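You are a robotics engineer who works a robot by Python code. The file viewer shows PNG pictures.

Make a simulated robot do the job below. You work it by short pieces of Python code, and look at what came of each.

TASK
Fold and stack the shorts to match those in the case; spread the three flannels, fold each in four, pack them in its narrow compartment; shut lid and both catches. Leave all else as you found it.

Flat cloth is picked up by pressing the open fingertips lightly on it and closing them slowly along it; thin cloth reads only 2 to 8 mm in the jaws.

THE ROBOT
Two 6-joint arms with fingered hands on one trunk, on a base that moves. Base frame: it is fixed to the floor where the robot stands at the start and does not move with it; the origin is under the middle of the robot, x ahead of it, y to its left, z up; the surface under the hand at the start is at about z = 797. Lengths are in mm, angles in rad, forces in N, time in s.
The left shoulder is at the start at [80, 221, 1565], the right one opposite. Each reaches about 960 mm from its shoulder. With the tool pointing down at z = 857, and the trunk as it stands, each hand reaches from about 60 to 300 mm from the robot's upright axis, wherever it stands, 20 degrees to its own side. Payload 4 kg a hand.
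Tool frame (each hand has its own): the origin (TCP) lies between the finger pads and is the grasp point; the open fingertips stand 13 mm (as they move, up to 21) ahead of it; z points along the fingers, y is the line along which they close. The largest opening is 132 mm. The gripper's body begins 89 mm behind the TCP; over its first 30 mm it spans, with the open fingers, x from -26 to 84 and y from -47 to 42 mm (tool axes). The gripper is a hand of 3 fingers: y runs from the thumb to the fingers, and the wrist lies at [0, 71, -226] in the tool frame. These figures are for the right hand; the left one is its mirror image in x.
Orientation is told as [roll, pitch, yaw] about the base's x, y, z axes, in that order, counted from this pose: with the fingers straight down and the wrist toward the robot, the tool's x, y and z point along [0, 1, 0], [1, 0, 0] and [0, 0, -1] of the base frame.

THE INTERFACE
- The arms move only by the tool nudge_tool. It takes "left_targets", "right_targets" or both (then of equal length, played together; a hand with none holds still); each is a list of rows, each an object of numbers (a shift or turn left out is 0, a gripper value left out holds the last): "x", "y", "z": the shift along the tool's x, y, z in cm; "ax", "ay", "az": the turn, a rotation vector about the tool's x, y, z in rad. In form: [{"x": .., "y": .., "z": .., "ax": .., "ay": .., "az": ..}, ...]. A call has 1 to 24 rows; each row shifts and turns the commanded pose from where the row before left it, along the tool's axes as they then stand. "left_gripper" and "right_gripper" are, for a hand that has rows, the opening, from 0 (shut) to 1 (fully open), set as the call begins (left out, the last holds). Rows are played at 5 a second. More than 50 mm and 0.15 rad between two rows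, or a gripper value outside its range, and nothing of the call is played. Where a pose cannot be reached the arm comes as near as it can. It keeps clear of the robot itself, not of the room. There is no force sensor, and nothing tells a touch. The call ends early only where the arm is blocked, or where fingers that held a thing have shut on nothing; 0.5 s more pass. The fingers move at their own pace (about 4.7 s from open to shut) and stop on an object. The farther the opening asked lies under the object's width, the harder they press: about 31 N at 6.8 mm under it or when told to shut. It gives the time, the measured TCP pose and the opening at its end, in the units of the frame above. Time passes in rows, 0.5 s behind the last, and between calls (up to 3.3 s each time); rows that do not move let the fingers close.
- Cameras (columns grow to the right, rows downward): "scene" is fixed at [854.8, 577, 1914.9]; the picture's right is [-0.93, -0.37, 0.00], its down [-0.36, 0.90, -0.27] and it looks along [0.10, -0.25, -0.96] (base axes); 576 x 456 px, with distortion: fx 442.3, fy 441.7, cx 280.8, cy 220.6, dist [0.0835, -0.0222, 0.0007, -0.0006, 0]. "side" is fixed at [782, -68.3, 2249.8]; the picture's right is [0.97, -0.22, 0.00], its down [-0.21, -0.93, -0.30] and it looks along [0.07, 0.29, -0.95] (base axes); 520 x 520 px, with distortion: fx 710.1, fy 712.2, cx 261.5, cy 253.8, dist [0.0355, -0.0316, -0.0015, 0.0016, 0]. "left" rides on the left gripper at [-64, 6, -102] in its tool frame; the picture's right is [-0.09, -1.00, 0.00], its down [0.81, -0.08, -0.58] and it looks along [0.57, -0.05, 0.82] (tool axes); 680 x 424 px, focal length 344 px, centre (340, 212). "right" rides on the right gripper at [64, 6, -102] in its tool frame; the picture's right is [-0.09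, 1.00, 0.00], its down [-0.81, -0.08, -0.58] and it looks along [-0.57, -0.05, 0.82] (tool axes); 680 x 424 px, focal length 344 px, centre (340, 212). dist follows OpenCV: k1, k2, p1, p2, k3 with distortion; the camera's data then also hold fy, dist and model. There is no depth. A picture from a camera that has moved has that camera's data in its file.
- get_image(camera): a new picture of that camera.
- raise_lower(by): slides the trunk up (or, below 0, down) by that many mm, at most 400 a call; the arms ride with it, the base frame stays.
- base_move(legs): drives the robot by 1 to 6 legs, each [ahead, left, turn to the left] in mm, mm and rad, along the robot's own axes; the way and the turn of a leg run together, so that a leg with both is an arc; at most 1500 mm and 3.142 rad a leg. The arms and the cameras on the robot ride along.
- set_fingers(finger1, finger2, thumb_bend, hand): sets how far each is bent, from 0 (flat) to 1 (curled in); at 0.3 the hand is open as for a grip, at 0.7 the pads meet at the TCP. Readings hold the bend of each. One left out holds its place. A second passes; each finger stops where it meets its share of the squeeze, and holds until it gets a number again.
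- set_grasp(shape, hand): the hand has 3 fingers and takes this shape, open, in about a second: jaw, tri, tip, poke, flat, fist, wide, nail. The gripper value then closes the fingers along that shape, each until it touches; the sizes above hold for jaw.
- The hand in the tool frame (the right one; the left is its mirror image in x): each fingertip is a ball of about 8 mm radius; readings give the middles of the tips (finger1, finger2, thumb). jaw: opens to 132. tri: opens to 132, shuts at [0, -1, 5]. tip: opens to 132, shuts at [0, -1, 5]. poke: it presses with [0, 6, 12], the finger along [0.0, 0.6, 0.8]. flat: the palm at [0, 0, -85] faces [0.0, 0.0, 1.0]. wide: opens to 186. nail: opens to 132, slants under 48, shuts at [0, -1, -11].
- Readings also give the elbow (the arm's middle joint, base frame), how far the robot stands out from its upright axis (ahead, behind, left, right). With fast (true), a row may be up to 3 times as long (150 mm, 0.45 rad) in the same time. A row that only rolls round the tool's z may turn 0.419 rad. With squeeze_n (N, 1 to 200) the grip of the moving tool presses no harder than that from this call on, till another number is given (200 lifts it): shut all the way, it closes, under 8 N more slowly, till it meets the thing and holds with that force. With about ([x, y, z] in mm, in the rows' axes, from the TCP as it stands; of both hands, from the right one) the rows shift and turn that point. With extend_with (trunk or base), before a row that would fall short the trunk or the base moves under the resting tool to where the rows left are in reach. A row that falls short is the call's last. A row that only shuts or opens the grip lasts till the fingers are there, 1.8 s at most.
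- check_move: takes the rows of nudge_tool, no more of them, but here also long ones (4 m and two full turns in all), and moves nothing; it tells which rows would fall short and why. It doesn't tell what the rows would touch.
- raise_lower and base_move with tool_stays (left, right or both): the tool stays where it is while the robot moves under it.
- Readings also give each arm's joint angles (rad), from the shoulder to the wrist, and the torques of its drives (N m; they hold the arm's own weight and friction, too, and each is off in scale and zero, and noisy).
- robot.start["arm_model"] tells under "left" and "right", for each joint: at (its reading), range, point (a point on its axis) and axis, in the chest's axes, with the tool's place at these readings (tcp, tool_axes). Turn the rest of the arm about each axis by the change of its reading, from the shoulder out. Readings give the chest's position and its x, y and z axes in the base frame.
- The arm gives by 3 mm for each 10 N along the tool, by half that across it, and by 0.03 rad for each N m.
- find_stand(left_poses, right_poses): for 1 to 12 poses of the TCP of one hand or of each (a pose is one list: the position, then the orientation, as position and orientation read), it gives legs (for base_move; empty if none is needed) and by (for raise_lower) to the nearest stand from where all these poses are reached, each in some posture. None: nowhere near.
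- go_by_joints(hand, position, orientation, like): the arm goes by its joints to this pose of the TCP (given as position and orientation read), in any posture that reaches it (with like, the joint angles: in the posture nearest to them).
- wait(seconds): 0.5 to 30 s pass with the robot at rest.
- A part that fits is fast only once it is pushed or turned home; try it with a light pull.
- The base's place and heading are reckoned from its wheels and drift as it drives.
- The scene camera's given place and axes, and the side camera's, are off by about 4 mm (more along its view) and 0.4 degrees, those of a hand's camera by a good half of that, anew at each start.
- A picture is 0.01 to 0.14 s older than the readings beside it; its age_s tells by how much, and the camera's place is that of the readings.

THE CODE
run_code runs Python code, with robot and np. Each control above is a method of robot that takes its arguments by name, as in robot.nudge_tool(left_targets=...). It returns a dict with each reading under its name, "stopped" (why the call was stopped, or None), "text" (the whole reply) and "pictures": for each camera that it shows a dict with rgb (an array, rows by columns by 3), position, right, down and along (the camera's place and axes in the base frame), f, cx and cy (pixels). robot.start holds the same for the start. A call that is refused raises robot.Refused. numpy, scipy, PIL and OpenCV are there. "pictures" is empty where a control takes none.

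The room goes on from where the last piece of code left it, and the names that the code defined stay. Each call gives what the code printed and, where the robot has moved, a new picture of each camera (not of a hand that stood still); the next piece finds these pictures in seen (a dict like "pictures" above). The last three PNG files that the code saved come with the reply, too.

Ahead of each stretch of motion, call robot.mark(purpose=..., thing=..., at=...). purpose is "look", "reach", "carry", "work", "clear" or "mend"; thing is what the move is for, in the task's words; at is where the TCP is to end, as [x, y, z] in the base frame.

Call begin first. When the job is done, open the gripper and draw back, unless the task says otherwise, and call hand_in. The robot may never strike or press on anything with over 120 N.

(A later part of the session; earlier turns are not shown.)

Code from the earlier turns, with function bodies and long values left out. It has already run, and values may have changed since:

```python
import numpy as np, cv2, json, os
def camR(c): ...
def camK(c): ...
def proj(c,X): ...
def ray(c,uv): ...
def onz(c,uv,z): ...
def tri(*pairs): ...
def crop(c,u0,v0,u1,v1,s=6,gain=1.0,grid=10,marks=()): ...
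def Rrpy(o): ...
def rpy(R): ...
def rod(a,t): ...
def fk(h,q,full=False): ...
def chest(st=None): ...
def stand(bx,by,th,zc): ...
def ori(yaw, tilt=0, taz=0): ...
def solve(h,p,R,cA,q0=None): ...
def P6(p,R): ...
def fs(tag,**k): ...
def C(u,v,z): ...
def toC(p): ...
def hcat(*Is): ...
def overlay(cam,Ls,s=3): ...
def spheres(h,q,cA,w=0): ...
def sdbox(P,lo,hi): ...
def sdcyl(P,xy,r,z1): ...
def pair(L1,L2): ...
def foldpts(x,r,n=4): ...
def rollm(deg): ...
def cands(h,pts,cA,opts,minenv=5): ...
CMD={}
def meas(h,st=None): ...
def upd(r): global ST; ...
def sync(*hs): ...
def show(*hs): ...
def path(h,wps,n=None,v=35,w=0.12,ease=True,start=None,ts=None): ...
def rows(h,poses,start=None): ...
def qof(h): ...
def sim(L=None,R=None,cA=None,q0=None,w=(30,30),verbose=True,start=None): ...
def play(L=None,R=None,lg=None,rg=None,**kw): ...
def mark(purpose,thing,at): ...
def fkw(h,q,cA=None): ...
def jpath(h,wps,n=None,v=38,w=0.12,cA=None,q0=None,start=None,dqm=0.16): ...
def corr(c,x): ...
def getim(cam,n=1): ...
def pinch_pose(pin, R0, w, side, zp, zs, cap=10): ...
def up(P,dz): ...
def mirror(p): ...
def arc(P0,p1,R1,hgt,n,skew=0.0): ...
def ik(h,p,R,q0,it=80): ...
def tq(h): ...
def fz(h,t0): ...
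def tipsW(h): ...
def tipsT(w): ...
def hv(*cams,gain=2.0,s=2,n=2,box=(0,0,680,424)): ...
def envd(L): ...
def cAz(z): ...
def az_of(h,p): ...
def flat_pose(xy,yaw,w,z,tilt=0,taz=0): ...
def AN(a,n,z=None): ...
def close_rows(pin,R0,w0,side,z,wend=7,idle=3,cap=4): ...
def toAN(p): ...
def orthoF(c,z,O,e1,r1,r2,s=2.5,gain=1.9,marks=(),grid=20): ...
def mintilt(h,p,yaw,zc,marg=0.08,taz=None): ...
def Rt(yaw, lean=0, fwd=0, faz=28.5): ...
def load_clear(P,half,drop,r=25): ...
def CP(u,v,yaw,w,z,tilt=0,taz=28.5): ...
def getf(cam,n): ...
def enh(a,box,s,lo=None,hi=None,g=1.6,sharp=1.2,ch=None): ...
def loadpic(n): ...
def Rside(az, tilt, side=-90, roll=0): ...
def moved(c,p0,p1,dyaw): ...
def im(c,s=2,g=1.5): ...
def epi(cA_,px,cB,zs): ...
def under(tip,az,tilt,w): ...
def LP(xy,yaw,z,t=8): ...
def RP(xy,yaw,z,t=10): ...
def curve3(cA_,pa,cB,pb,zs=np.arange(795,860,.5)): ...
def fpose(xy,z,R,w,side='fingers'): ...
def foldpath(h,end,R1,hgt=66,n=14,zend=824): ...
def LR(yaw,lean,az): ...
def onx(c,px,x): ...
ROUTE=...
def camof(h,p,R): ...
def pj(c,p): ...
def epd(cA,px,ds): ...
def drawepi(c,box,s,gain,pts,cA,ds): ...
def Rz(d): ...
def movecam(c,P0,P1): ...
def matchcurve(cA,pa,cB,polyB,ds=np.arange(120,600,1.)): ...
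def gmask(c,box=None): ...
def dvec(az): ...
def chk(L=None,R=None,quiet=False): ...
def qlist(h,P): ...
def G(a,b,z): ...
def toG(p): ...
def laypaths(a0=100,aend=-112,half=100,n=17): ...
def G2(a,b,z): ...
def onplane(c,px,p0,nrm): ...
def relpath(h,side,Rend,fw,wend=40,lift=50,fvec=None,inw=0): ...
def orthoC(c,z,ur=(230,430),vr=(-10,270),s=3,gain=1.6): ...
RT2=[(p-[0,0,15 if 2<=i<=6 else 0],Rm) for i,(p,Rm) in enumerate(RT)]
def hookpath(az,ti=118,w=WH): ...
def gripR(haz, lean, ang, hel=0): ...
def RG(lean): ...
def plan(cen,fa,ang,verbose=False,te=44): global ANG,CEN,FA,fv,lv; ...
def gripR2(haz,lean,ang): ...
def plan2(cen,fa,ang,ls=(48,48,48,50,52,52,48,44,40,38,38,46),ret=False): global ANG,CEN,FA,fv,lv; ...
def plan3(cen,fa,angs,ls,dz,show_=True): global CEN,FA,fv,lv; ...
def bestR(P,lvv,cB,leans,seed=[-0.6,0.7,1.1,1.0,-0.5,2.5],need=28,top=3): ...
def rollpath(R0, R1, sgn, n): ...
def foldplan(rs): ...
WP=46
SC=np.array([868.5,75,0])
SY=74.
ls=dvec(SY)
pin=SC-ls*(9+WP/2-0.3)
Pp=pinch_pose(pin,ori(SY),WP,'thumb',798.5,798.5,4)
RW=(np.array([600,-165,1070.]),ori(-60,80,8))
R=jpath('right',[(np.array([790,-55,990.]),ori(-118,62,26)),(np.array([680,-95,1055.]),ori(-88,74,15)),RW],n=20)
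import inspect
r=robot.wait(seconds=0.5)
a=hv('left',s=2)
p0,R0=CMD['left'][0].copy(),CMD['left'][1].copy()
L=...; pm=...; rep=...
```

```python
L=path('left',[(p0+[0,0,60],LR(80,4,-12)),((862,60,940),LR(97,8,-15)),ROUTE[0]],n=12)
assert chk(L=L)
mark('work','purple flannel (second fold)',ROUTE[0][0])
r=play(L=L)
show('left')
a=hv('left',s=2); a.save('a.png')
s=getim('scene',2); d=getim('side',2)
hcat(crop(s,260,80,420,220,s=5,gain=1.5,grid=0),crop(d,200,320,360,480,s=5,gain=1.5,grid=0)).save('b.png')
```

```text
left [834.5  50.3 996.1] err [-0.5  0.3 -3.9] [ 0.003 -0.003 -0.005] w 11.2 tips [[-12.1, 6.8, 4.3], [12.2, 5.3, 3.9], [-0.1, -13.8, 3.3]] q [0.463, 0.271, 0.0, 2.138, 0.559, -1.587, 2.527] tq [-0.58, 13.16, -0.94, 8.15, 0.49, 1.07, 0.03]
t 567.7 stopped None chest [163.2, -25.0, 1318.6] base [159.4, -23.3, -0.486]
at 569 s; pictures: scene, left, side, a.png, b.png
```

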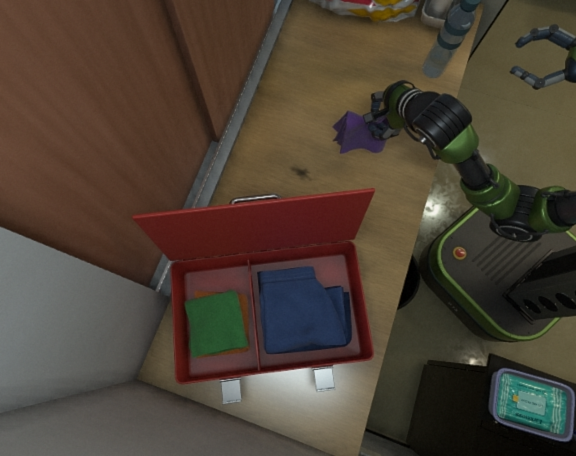

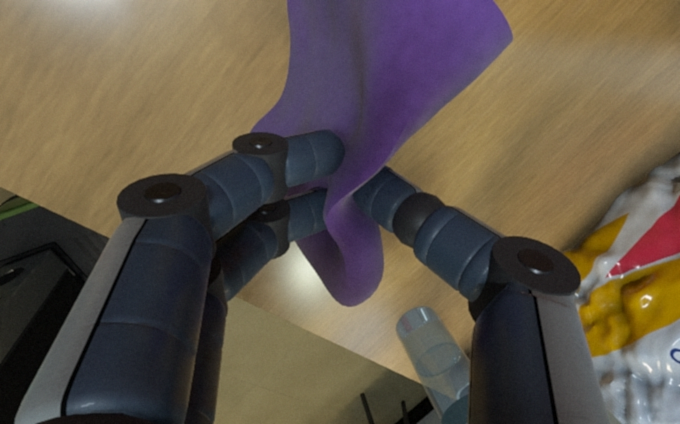

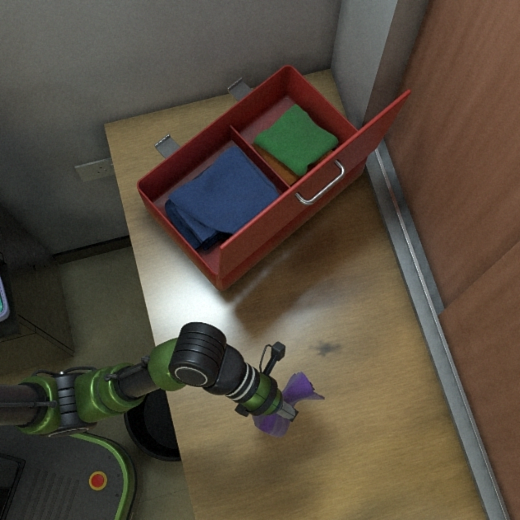

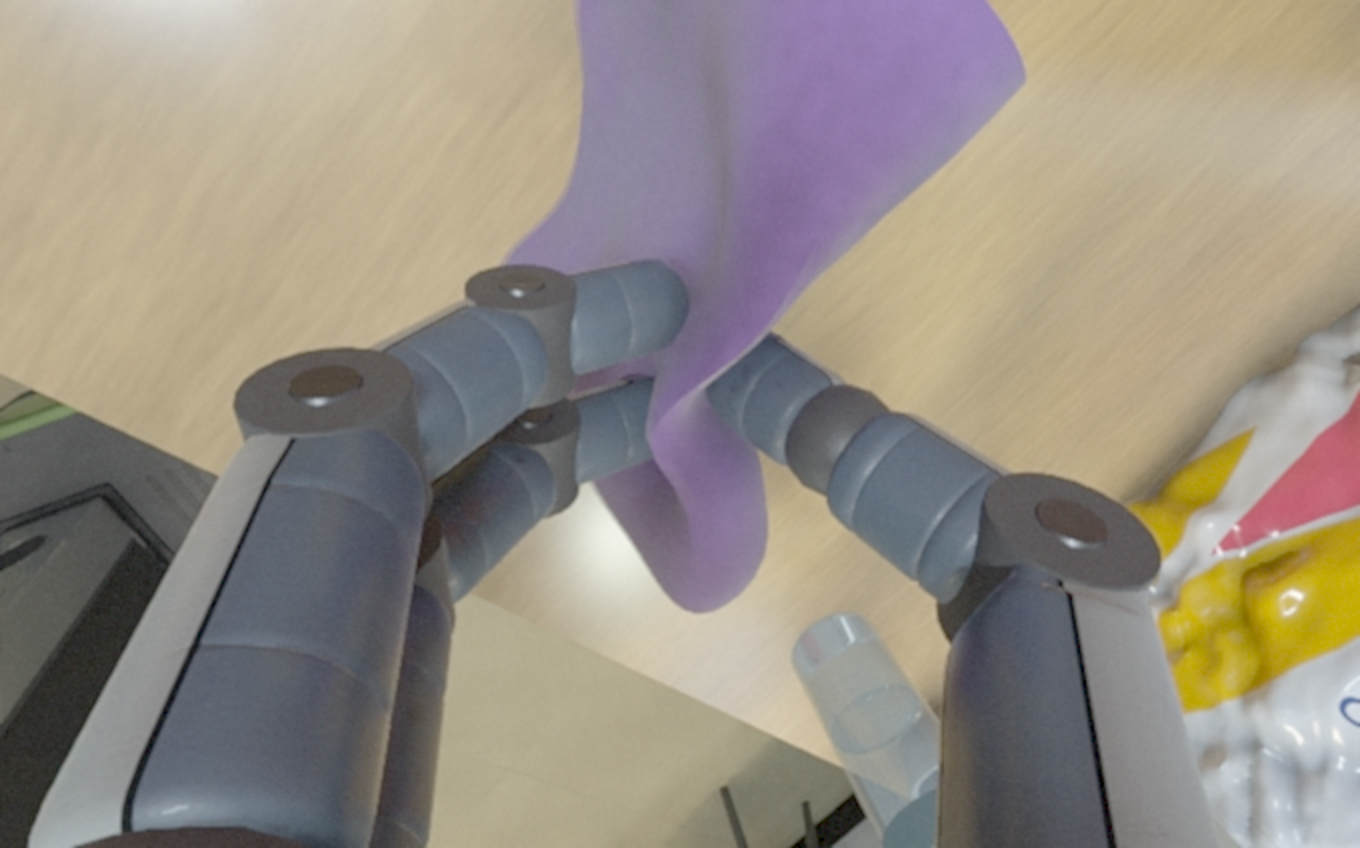

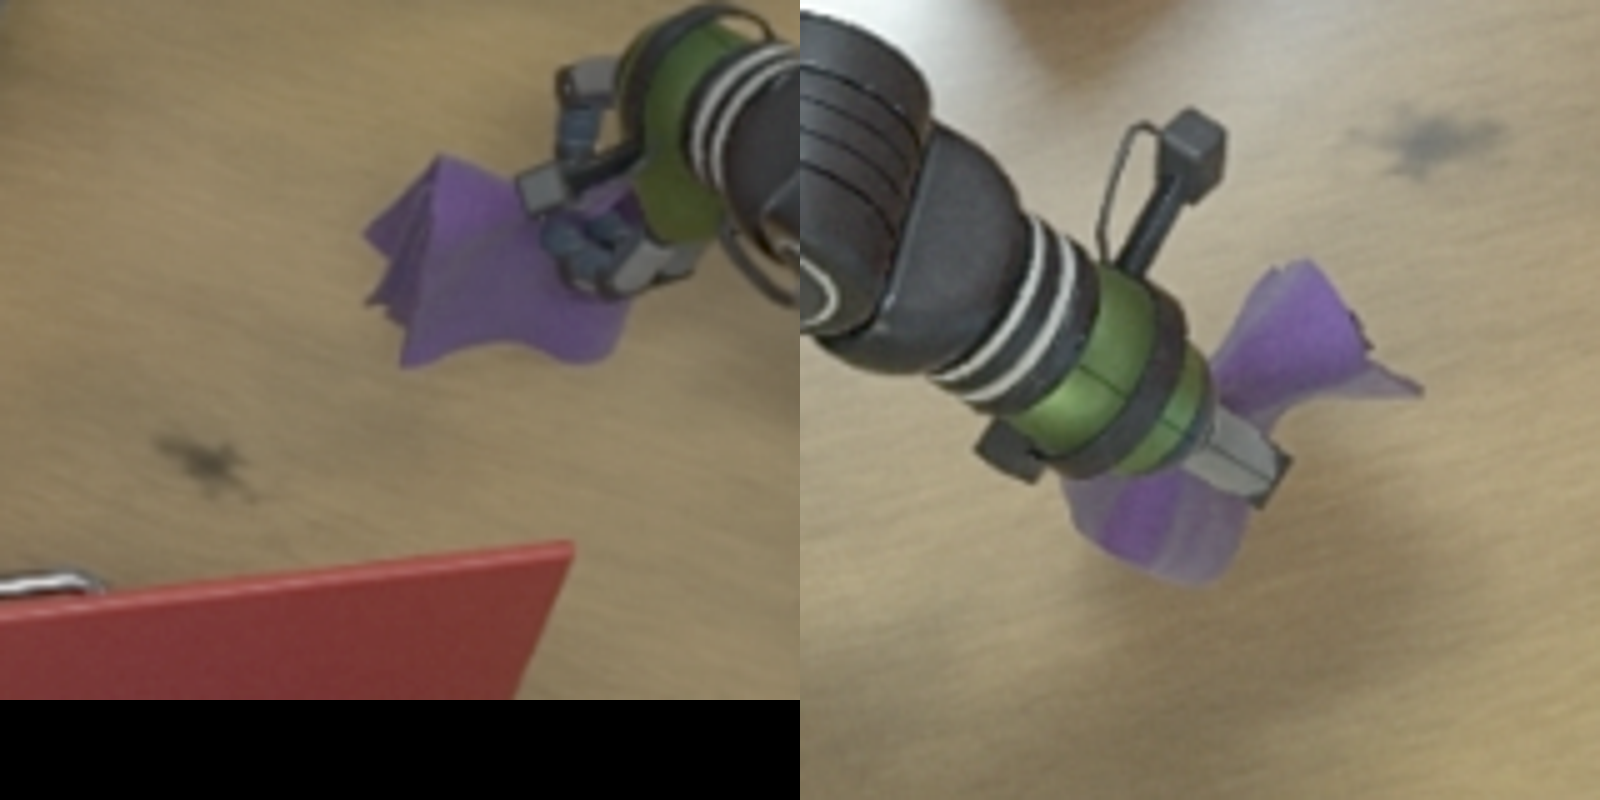

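```python
s=getim('scene',4); d=getim('side',4)
hcat(crop(s,322,95,402,165,s=10,gain=2.2,grid=10),crop(d,245,362,335,442,s=9,gain=1.8,grid=10)).save('b.png')
for a_,b_ in [((333,127),(324.6,398.4)),((340.4,153.2),(301.6,372)),((333,140.6),(314,389)),((348,111),(312,384)),((348,111),(324.6,398.4)),((333,140.6),(296,374)),((381,152),(256,424)),((381,152),(252,416))]:
    print(a_,b_,tri((s,a_),(d,b_)))
```

```text
(333, 127) (324.6, 398.4) (array([930.3,  43.9, 895.1]), [1.4, 1.4])
(340.4, 153.2) (301.6, 372) (array([894.8, 102.2, 891.7]), [7.4, 7.4])
(333, 140.6) (314, 389) (array([918.3,  67.5, 871.5]), [0.7, 0.7])
(348, 111) (312, 384) (array([ 902.3,   61.5, 1021.6]), [0.9, 0.9])
(348, 111) (324.6, 398.4) (array([913. ,  37.3, 981.7]), [9.3, 9.3])
(333, 140.6) (296, 374) (array([901.1,  95.8, 927.3]), [12.9, 12.9])
(381, 152) (256, 424) (array([794. ,  32.5, 830.6]), [2.7, 2.7])
(381, 152) (252, 416) (array([792.6,  46.5, 857.6]), [0.2, 0.2])
at 569 s; pictures: b.png
```

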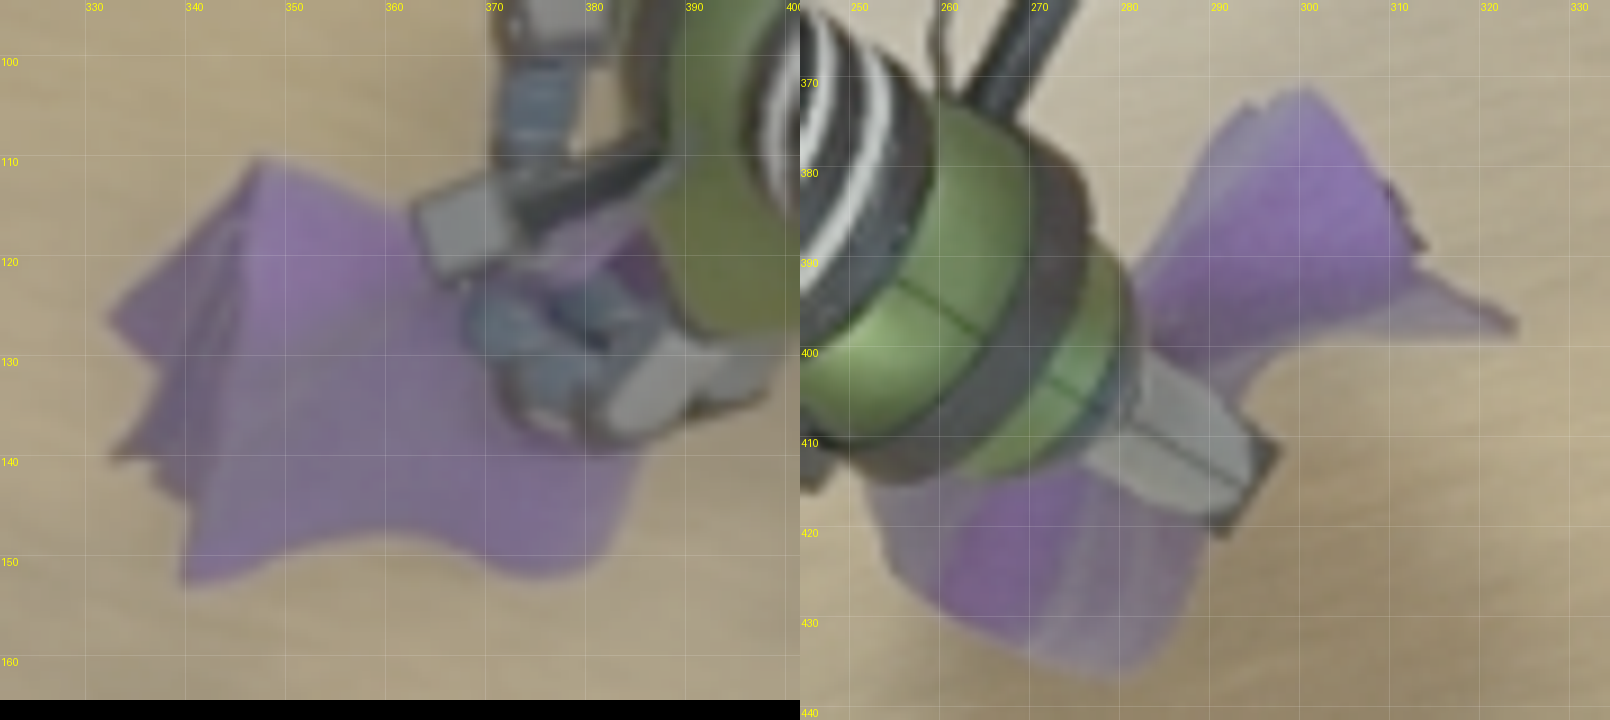

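```python
W=[RT2[1],RT2[2],RT2[3],RT2[4],(RT2[5][0]+[0,0,6],RT2[5][1]),(RT2[6][0]+[0,0,12],RT2[6][1]),(C(340,132,1005),LR(203,29,28.5))]
L=path('left',W,n=24)
q,rep,pm=sim(L=L)
print(chk(L=L))
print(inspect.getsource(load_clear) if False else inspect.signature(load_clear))
```

```text
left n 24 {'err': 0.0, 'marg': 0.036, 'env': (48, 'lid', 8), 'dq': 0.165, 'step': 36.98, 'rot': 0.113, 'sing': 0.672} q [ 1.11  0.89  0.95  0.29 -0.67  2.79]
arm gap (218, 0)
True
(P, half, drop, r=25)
at 569 s; pictures: scene, side
```

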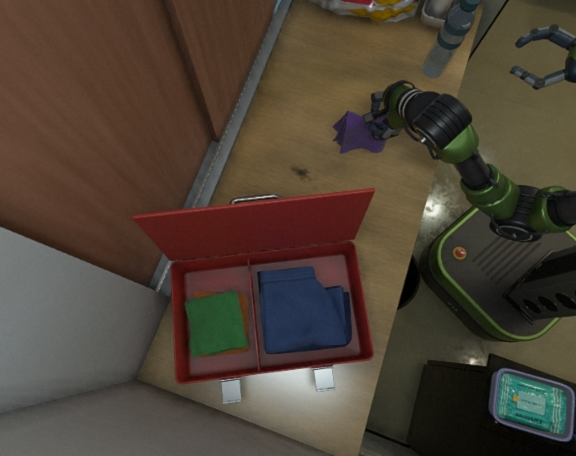

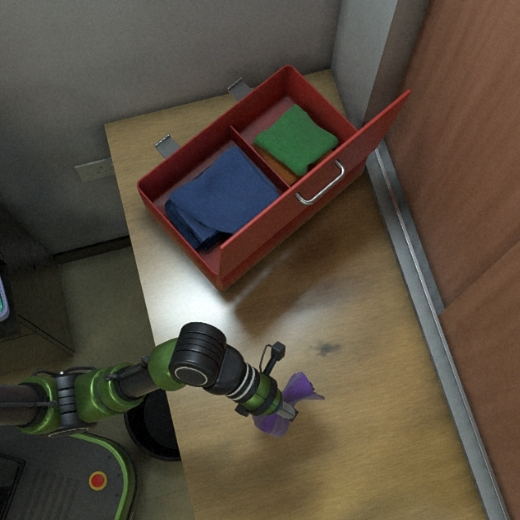

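```python
pm0,Rm0=meas('left')
corn=[np.array(x) for x in [(930,44,895),(894,102,891),(918,67,871),(902,70,1000),(793,46,860),(800,0,890)]]
yaw0=np.degrees(np.arctan2(Rm0[1,1],Rm0[0,1]))
def clr(L):
    out=[]
    for i,(p,R) in enumerate(L):
        yaw=np.degrees(np.arctan2(R[1,1],R[0,1]))
        ds=[]
        for c_ in corn:
            P=p+Rz(yaw-yaw0)@(c_-pm0)
            ds.append(np.round(toC(P)).astype(int).tolist())
        print(i,np.round(toC(p)).astype(int),ds)
clr(L)
```

```text
0 [ -83 -241 1001] [[0, -288, 900], [-7, -220, 896], [0, -262, 876], [-14, -252, 1005], [-122, -227, 865], [-136, -271, 895]]
1 [ -86 -213 1002] [[1, -252, 901], [-12, -185, 897], [-2, -226, 877], [-16, -218, 1006], [-127, -202, 866], [-136, -248, 896]]
2 [ -89 -178 1004] [[2, -207, 903], [-18, -142, 899], [-4, -182, 879], [-19, -175, 1008], [-130, -172, 868], [-135, -218, 898]]
3 [ -90 -143 1005] [[4, -162, 904], [-24, -99, 900], [-5, -137, 880], [-21, -132, 1009], [-132, -141, 869], [-131, -188, 899]]
4 [ -90 -108 1007] [[5, -116, 906], [-29, -57, 902], [-6, -93, 882], [-22, -90, 1011], [-132, -111, 871], [-126, -157, 901]]
5 [ -89  -73 1009] [[7, -71, 908], [-34, -16, 904], [-7, -49, 884], [-23, -47, 1013], [-130, -81, 873], [-119, -126, 903]]
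6 [ -86  -38 1011] [[9, -26, 910], [-38, 24, 906], [-8, -6, 886], [-24, -6, 1015], [-126, -50, 875], [-111, -94, 905]]
7 [ -82   -3 1013] [[11, 18, 912], [-39, 64, 908], [-7, 37, 888], [-23, 35, 1017], [-121, -18, 877], [-102, -60, 907]]
8 [ -76   30 1017] [[16, 58, 916], [-38, 100, 912], [-3, 75, 892], [-19, 72, 1021], [-113, 11, 881], [-90, -29, 911]]
9 [ -68   61 1035] [[21, 94, 934], [-35, 132, 930], [1, 110, 910], [-15, 107, 1039], [-104, 40, 899], [-79, 1, 929]]
10 [ -58   89 1054] [[29, 129, 953], [-30, 163, 949], [8, 143, 929], [-8, 138, 1058], [-93, 66, 918], [-65, 29, 948]]
11 [ -36  113 1065] [[49, 157, 964], [-12, 188, 960], [26, 171, 940], [11, 165, 1069], [-70, 88, 929], [-40, 52, 959]]
12 [  -4  129 1072] [[79, 177, 971], [17, 205, 967], [56, 189, 947], [41, 183, 1076], [-36, 102, 936], [-4, 68, 966]]
13 [  27  135 1071] [[109, 185, 970], [46, 212, 966], [86, 197, 946], [71, 190, 1075], [-5, 108, 935], [27, 74, 965]]
14 [  62  136 1067] [[143, 186, 966], [80, 212, 962], [120, 198, 942], [105, 191, 1071], [30, 108, 931], [63, 75, 961]]
15 [  98  133 1061] [[179, 185, 960], [115, 210, 956], [155, 196, 936], [141, 189, 1065], [67, 105, 925], [100, 72, 955]]
16 [ 134  130 1055] [[214, 183, 954], [151, 208, 950], [191, 194, 930], [176, 187, 1059], [104, 102, 919], [137, 69, 949]]
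17 [ 169  130 1050] [[249, 183, 949], [185, 207, 945], [225, 194, 925], [211, 187, 1054], [139, 101, 914], [173, 69, 944]]
18 [ 204  130 1044] [[283, 183, 943], [219, 207, 939], [260, 194, 919], [245, 187, 1048], [174, 101, 908], [207, 69, 938]]
19 [ 238  130 1037] [[318, 183, 936], [254, 207, 932], [294, 194, 912], [280, 187, 1041], [208, 101, 901], [242, 69, 931]]
20 [ 272  130 1029] [[352, 184, 928], [287, 207, 924], [328, 194, 904], [313, 187, 1033], [242, 101, 893], [276, 69, 923]]
21 [ 306  131 1019] [[383, 187, 918], [318, 209, 914], [359, 197, 894], [345, 189, 1023], [277, 101, 883], [312, 70, 913]]
22 [ 329  132 1010] [[404, 191, 909], [338, 210, 905], [379, 200, 885], [366, 191, 1014], [301, 101, 874], [337, 71, 904]]
23 [ 340  132 1005] [[414, 193, 904], [348, 210, 900], [390, 201, 880], [376, 192, 1009], [313, 101, 869], [349, 72, 899]]
at 569 s; pictures: none, as the robot has not moved
```

```python
for du,dz in ((-15,20),(-22,25),(-10,25)):
    def sh(w,du,dz): 
        c=toC(w[0]); return (C(c[0]+du,c[1],c[2]+dz),w[1])
    W=[sh(RT2[1],du,dz),sh(RT2[2],du,dz+8),sh(RT2[3],du*0.5,dz*0.6),sh(RT2[4],0,8),sh(RT2[5],0,6),sh(RT2[6],-10,8),(C(328,128,1000),LR(203,29,28.5))]
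    L=path('left',W,n=24)
    q,rep,pm=sim(L=L)
    print(du,dz,chk(L=L))
clr(L)
```

```text
left n 24 {'err': 0.056, 'marg': 0.0, 'env': (57, 'lid', 8), 'dq': 0.163, 'step': 37.511, 'rot': 0.11, 'sing': 0.7, 'first_bad': 6.0} q [ 1.11  0.84  1.03  0.27 -0.7   2.81]
arm gap (217, 0)
CHK left hand would fall short: row 7, 8 (row 7: joint 3 at its end (1 is at the shoulder); short by 20.0 mm and 0.052 rad; another posture of the arm reaches the last pose; with extend_with the robot looks for a place from which the rows are in reach)
-15 20 False
left n 24 {'err': 0.097, 'marg': 0.0, 'env': (60, 'lid', 8), 'dq': 0.163, 'step': 37.967, 'rot': 0.11, 'sing': 0.7, 'first_bad': 5.0} q [ 1.11  0.84  1.03  0.27 -0.7   2.81]
arm gap (216, 0)
CHK left hand would fall short: row 6, 7, 8 (row 6: joint 3 at its end (1 is at the shoulder); short by 6.0 mm and 0.017 rad; another posture of the arm reaches the last pose; with extend_with the robot looks for a place from which the rows are in reach)
-22 25 False
left n 24 {'err': 0.039, 'marg': 0.0, 'env': (54, 'lid', 8), 'dq': 0.162, 'step': 37.182, 'rot': 0.11, 'sing': 0.7, 'first_bad': 6.0} q [ 1.11  0.84  1.03  0.27 -0.7   2.81]
arm gap (217, 0)
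CHK left hand would fall short: row 7, 8 (row 7: joint 3 at its end (1 is at the shoulder); short by 9.0 mm and 0.017 rad; another posture of the arm reaches the last pose; with extend_with the robot looks for a place from which the rows are in reach)
-10 25 False
0 [ -84 -241 1003] [[-1, -288, 901], [-8, -220, 897], [-2, -262, 877], [-15, -253, 1006], [-123, -227, 866], [-137, -272, 896]]
1 [ -89 -214 1008] [[-2, -254, 907], [-15, -187, 903], [-5, -228, 883], [-19, -219, 1012], [-130, -203, 872], [-139, -249, 902]]
2 [ -94 -180 1014] [[-3, -210, 913], [-24, -145, 909], [-9, -185, 889], [-24, -178, 1018], [-135, -174, 878], [-140, -220, 908]]
3 [ -97 -146 1020] [[-4, -166, 919], [-31, -103, 915], [-12, -141, 895], [-28, -136, 1024], [-139, -144, 884], [-139, -190, 914]]
4 [ -99 -112 1026] [[-4, -121, 925], [-37, -62, 921], [-15, -98, 901], [-31, -94, 1030], [-140, -114, 890], [-135, -161, 920]]
5 [ -99  -78 1032] [[-3, -77, 931], [-43, -22, 927], [-17, -55, 907], [-33, -53, 1036], [-140, -85, 896], [-129, -130, 926]]
6 [ -97  -44 1038] [[-2, -33, 936], [-48, 17, 932], [-18, -13, 912], [-34, -13, 1041], [-137, -55, 901], [-122, -99, 931]]
7 [ -94   -9 1043] [[0, 10, 942], [-50, 56, 938], [-18, 29, 918], [-34, 27, 1047], [-133, -24, 907], [-114, -67, 937]]
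8 [ -87   24 1049] [[5, 51, 948], [-49, 93, 944], [-14, 68, 924], [-30, 66, 1053], [-124, 6, 913], [-102, -35, 943]]
9 [ -77   56 1059] [[13, 89, 958], [-43, 128, 954], [-7, 105, 934], [-23, 102, 1063], [-113, 35, 923], [-88, -4, 953]]
10 [ -64   87 1070] [[23, 126, 969], [-36, 160, 965], [2, 141, 945], [-14, 136, 1074], [-99, 64, 934], [-71, 26, 964]]
11 [ -43  112 1076] [[42, 155, 975], [-18, 187, 971], [20, 169, 951], [5, 163, 1080], [-77, 87, 940], [-47, 51, 970]]
12 [  -9  127 1080] [[74, 174, 979], [12, 203, 975], [51, 187, 955], [36, 181, 1084], [-42, 101, 944], [-10, 66, 974]]
13 [  22  134 1079] [[104, 184, 978], [41, 211, 974], [81, 196, 954], [66, 189, 1083], [-10, 107, 943], [22, 73, 973]]
14 [  55  136 1074] [[137, 186, 973], [74, 212, 969], [114, 198, 949], [99, 191, 1078], [24, 108, 938], [56, 75, 968]]
15 [  91  134 1066] [[171, 185, 965], [108, 210, 961], [148, 196, 941], [133, 189, 1070], [60, 106, 930], [92, 73, 960]]
16 [ 126  131 1058] [[206, 183, 957], [143, 208, 953], [183, 194, 933], [168, 187, 1062], [96, 102, 922], [129, 70, 952]]
17 [ 161  130 1051] [[240, 183, 950], [176, 207, 946], [217, 194, 926], [202, 187, 1055], [130, 101, 915], [164, 69, 945]]
18 [ 195  130 1043] [[274, 184, 942], [210, 207, 938], [250, 194, 918], [236, 187, 1047], [164, 101, 907], [198, 69, 937]]
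19 [ 228  130 1035] [[308, 184, 934], [244, 208, 930], [284, 195, 910], [270, 187, 1039], [198, 102, 899], [232, 69, 929]]
20 [ 262  130 1026] [[341, 184, 924], [277, 208, 920], [317, 195, 900], [303, 187, 1029], [232, 101, 889], [265, 69, 919]]
21 [ 294  129 1014] [[372, 186, 913], [307, 207, 909], [348, 196, 889], [333, 188, 1018], [265, 99, 878], [300, 69, 908]]
22 [ 317  128 1005] [[392, 188, 904], [326, 207, 900], [368, 197, 880], [354, 188, 1009], [289, 98, 869], [325, 68, 899]]
23 [ 328  128 1000] [[402, 189, 899], [336, 206, 895], [378, 197, 875], [364, 188, 1004], [301, 97, 864], [337, 68, 894]]
at 569 s; pictures: scene, side
```

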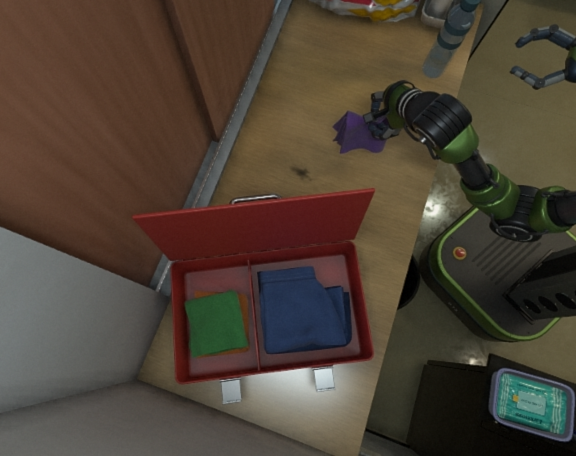

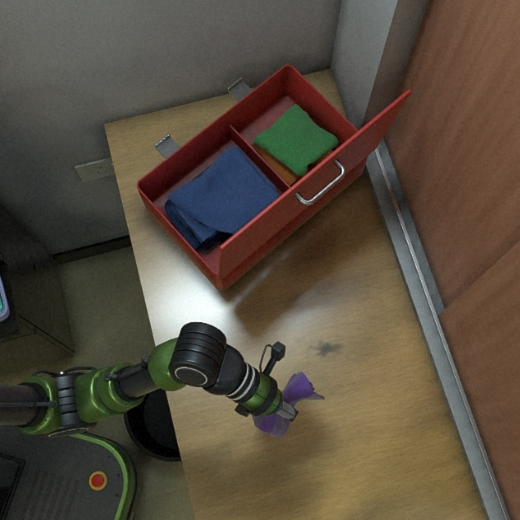

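```python
def yl(R):
    return np.round(np.degrees(np.arctan2(R[1,1],R[0,1]))%360,1), np.round(np.degrees(np.arccos(-R[2,2])),1), np.round(np.degrees(np.arctan2(R[1,2],R[0,2])),1)
for w in RT2: print(np.round(toC(w[0])),yl(w[1]))
best=None
for dy,ln in ((0,16),(8,16),(12,14),(8,12),(14,18)):
    W=[(C(-92,-60,1018),LR(168+dy,ln,10)),(C(-84,20,1032),LR(179+dy,ln,22)),(C(-56,95,1064),LR(188+dy*0.6,ln,30)),sh(RT2[4],0,6),sh(RT2[5],0,6),sh(RT2[6],-10,8),(C(328,128,1000),LR(203,29,28.5))]
    L=path('left',W,n=24)
    print(dy,ln)
    q,rep,pm=sim(L=L)
    print(chk(L=L))
```

```text
[ -81. -255. 1000.] (np.float64(131.1), np.float64(16.0), np.float64(-20.0))
[ -88.  -60. 1010.] (np.float64(166.7), np.float64(20.0), np.float64(10.0))
[ -78.   20. 1015.] (np.float64(178.7), np.float64(20.0), np.float64(22.0))
[ -55.   95. 1057.] (np.float64(188.0), np.float64(18.0), np.float64(30.0))
[  -0.  130. 1072.] (np.float64(193.4), np.float64(15.0), np.float64(32.0))
[ 150.  130. 1047.] (np.float64(196.6), np.float64(15.0), np.float64(30.0))
[ 280.  130. 1015.] (np.float64(197.2), np.float64(22.0), np.float64(28.5))
[340. 132. 985.] (np.float64(202.2), np.float64(29.0), np.float64(28.5))
0 16
left n 24 {'err': 0.0, 'marg': 0.034, 'env': (49, 'lid', 8), 'dq': 0.162, 'step': 36.769, 'rot': 0.11, 'sing': 0.7} q [ 1.11  0.84  1.03  0.27 -0.7   2.81]
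arm gap (217, 0)
True
8 16
left n 24 {'err': 0.0, 'marg': 0.021, 'env': (48, 'lid', 8), 'dq': 0.165, 'step': 38.026, 'rot': 0.123, 'sing': 0.7} q [ 1.11  0.84  1.03  0.27 -0.7   2.81]
arm gap (216, 0)
True
12 14
left n 24 {'err': 0.0, 'marg': 0.029, 'env': (47, 'lid', 8), 'dq': 0.167, 'step': 39.0, 'rot': 0.126, 'sing': 0.7} q [ 1.11  0.84  1.03  0.27 -0.7   2.81]
arm gap (215, 0)
True
8 12
left n 24 {'err': 0.0, 'marg': 0.054, 'env': (45, 'lid', 8), 'dq': 0.165, 'step': 38.093, 'rot': 0.123, 'sing': 0.7} q [ 1.11  0.84  1.03  0.27 -0.7   2.81]
arm gap (216, 0)
True
14 18
left n 24 {'err': 0.0, 'marg': 0.003, 'env': (51, 'lid', 8), 'dq': 0.167, 'step': 39.423, 'rot': 0.127, 'sing': 0.7} q [ 1.11  0.84  1.03  0.27 -0.7   2.81]
arm gap (215, 0)
True
at 569 s; pictures: scene, side
```

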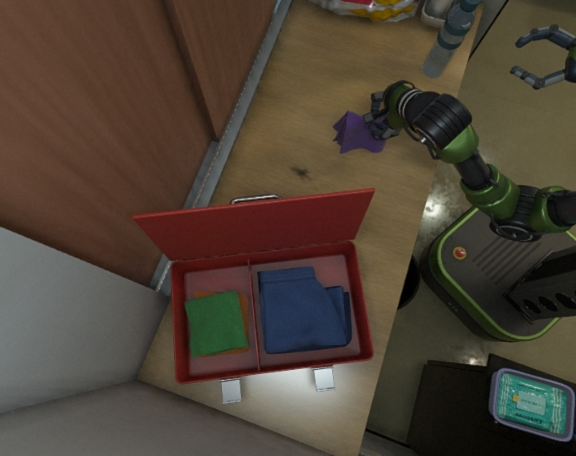

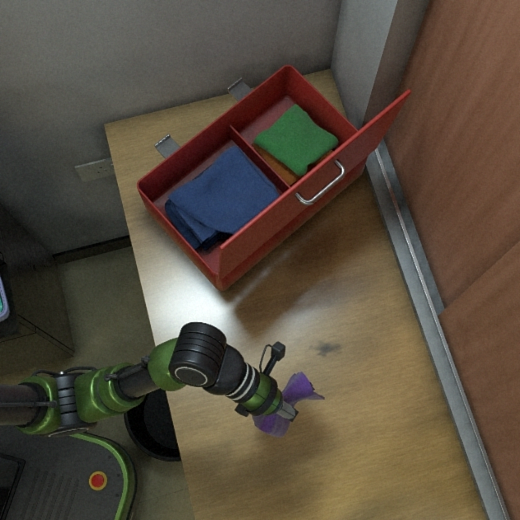

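```python
dy,ln=10,14
W=[(C(-92,-60,1018),LR(168+dy,ln,10)),(C(-84,20,1032),LR(179+dy,ln,22)),(C(-56,95,1064),LR(188+dy*0.6,ln,30)),sh(RT2[4],0,6),sh(RT2[5],0,6),sh(RT2[6],-10,8),(C(328,126,1003),LR(203,29,28.5))]
L=path('left',W,n=24)
q,rep,pm=sim(L=L)
assert chk(L=L)
mark('carry','purple flannel',W[-1][0])
r=play(L=L)
show('left'); print(toC(meas('left')[0]))
s=getim('scene',4); d=getim('side',4)
hcat(crop(s,160,255,290,385,s=6,gain=1.8,grid=10),crop(d,230,70,360,200,s=6,gain=1.8,grid=10)).save('b.png')
```

```text
left n 24 {'err': 0.0, 'marg': 0.035, 'env': (47, 'lid', 8), 'dq': 0.164, 'step': 38.487, 'rot': 0.124, 'sing': 0.707} q [ 1.1   0.84  1.04  0.27 -0.71  2.82]
arm gap (216, 0)
left [1013.1  579.9  998.3] err [ 0.2  0.1 -4.7] [-0.001  0.005 -0.002] w 10.4 tips [[-12.1, 6.8, 4.3], [12.3, 7.3, 4.0], [-0.1, -12.4, 1.6]] q [1.103, 0.834, 0.0, 1.051, 0.269, -0.707, 2.817] tq [-0.28, 24.02, -1.07, 9.45, 0.38, 1.25, 0.0]
t 574.1 stopped None chest [164.2, -23.4, 1318.5] base [159.4, -23.3, -0.486]
[328.19840824 125.986288   998.3       ]
at 575 s; pictures: scene, left, side, b.png
```

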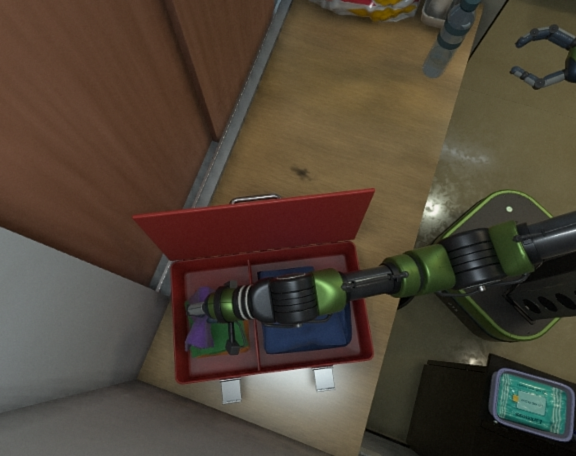

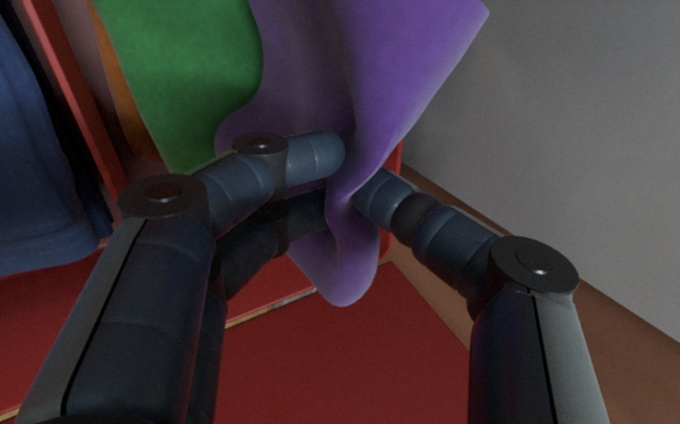

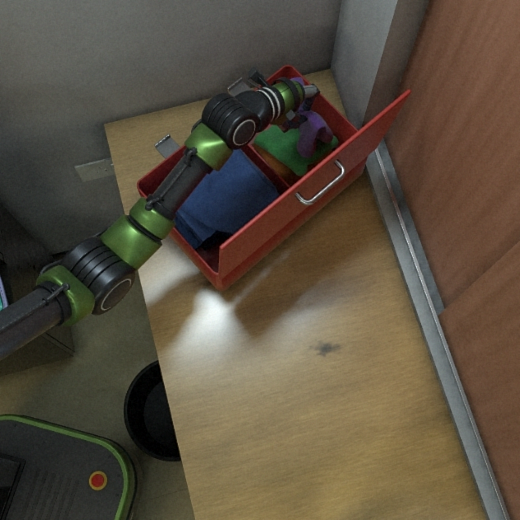

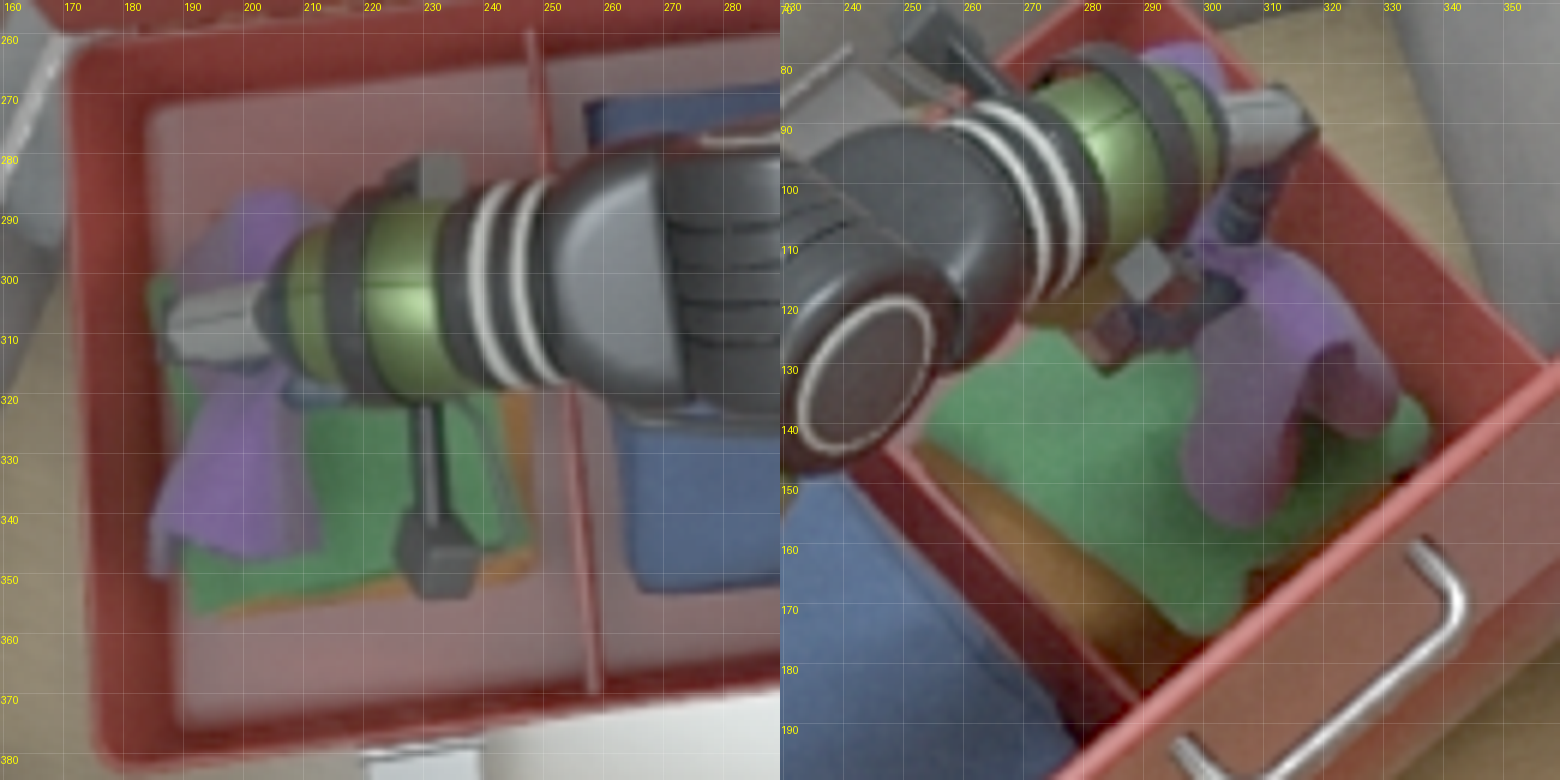

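```python
l=getim('left',3)
crop(l,140,0,520,320,s=3,gain=2.2,grid=20).save('a.png')
for nm,a_,b_ in [('ridge end',(s,(204,287)),(d,(321,127))),('f-fold corner',(l,(216,140)),(d,(305,156))),('f-fold corner',(l,(218,130)),(d,(298,150))),('ridge end',(l,(345,305)),(d,(321,127))),('ridge end',(l,(345,305)),(s,(204,287))),('tip',(l,(489,12)),(s,(187,343))),('tip',(l,(489,12)),(s,(198,347))),('tip',(l,(489,12)),(s,(185,350)))]:
    P,e=tri(a_,b_); print(nm,np.round(toC(P)),e)
for z in (850,870,890):
    print(z,[np.round(toC(onz(d,uv,z))[:2]).tolist() for uv in ((305,156),(327,141))],[np.round(toC(onz(s,uv,z))[:2]).tolist() for uv in ((185,350),(213,345),(188,300))])
```

```text
ridge end [ 335.   74. 1003.] [0.3, 0.3]
f-fold corner [317.  96. 858.] [6.3, 6.3]
f-fold corner [314. 110. 874.] [2.3, 2.3]
ridge end [ 332.   73. 1003.] [3.3, 3.3]
ridge end [ 332.   73. 1001.] [3.1, 3.1]
tip [ 375.  180. 1005.] [0.5, 0.5]
tip [ 349.  187. 1028.] [3.4, 3.4]
tip [ 379.  186. 1002.] [6.0, 6.0]
850 [[326.0, 97.0], [386.0, 91.0]] [[413.0, 190.0], [348.0, 187.0], [400.0, 78.0]]
870 [[319.0, 91.0], [378.0, 85.0]] [[408.0, 190.0], [345.0, 188.0], [395.0, 81.0]]
890 [[312.0, 84.0], [370.0, 79.0]] [[404.0, 191.0], [342.0, 188.0], [391.0, 83.0]]
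at 575 s; pictures: a.png
```

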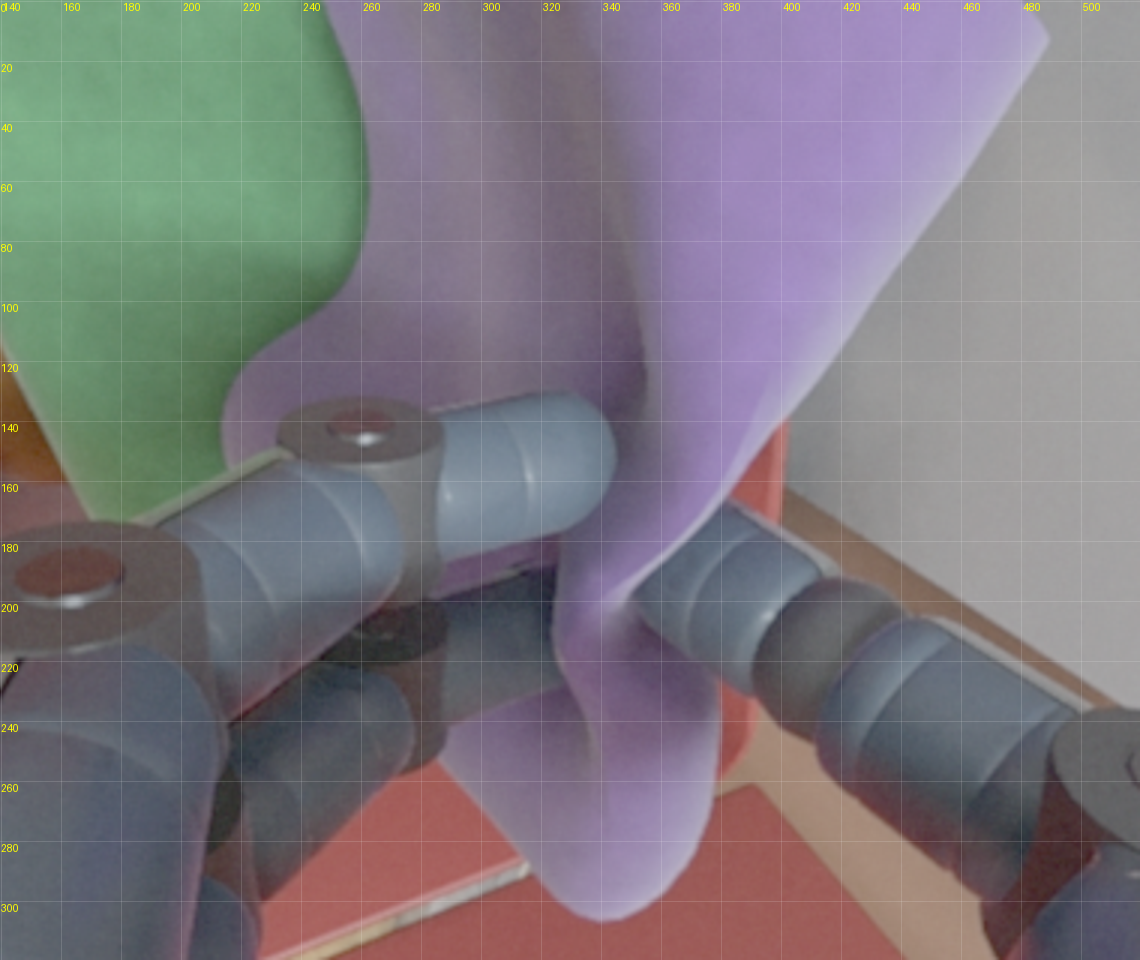

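```python
az=28.5
W=[(C(364,130,992),LR(204,33,az)),(C(381,131,969),LR(204,36,az)),(C(371,131,944),LR(204,36,az)),(C(343,131,919),LR(204,33,az)),(C(313,131,903),LR(204,30,az)),(C(300,131,899),LR(204,28,az)),(C(287,131,896),LR(202,22,az))]
L=path('left',W,n=20)
q,rep,pm=sim(L=L)
ok=chk(L=L); print(ok)
if ok:
    mark('carry','purple flannel',W[-1][0])
    r=play(L=L)
    show('left'); print(toC(meas('left')[0]))
    s=getim('scene',4); d=getim('side',4)
    hcat(crop(s,160,255,290,385,s=6,gain=1.8,grid=10),crop(d,230,70,360,200,s=6,gain=1.8,grid=10)).save('b.png')
    hv('left',s=2).save('a.png')
```

```text
left n 20 {'err': 0.0, 'marg': 0.187, 'env': (12, 'div', 18), 'dq': 0.098, 'step': 12.644, 'rot': 0.04, 'sing': 0.299} q [ 1.12  0.73  1.    0.3  -0.68  2.75]
arm gap (293, 15)
True
left [974.9 565.2 892.1] err [ 0.4  0.5 -3.9] [-0.001  0.001 -0.004] w 10.4 tips [[-12.1, 6.8, 4.3], [12.3, 7.3, 4.0], [0.4, -12.3, 1.1]] q [1.119, 0.73, 0.0, 0.988, 0.316, -0.672, 2.738] tq [-0.55, 22.59, -0.65, 9.12, 0.4, 1.02, -0.03]
t 579.9 stopped None chest [164.0, -23.5, 1318.6] base [159.4, -23.3, -0.486]
[287.61065227 131.27439407 892.1       ]
at 580 s; pictures: scene, left, side, b.png, a.png
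```

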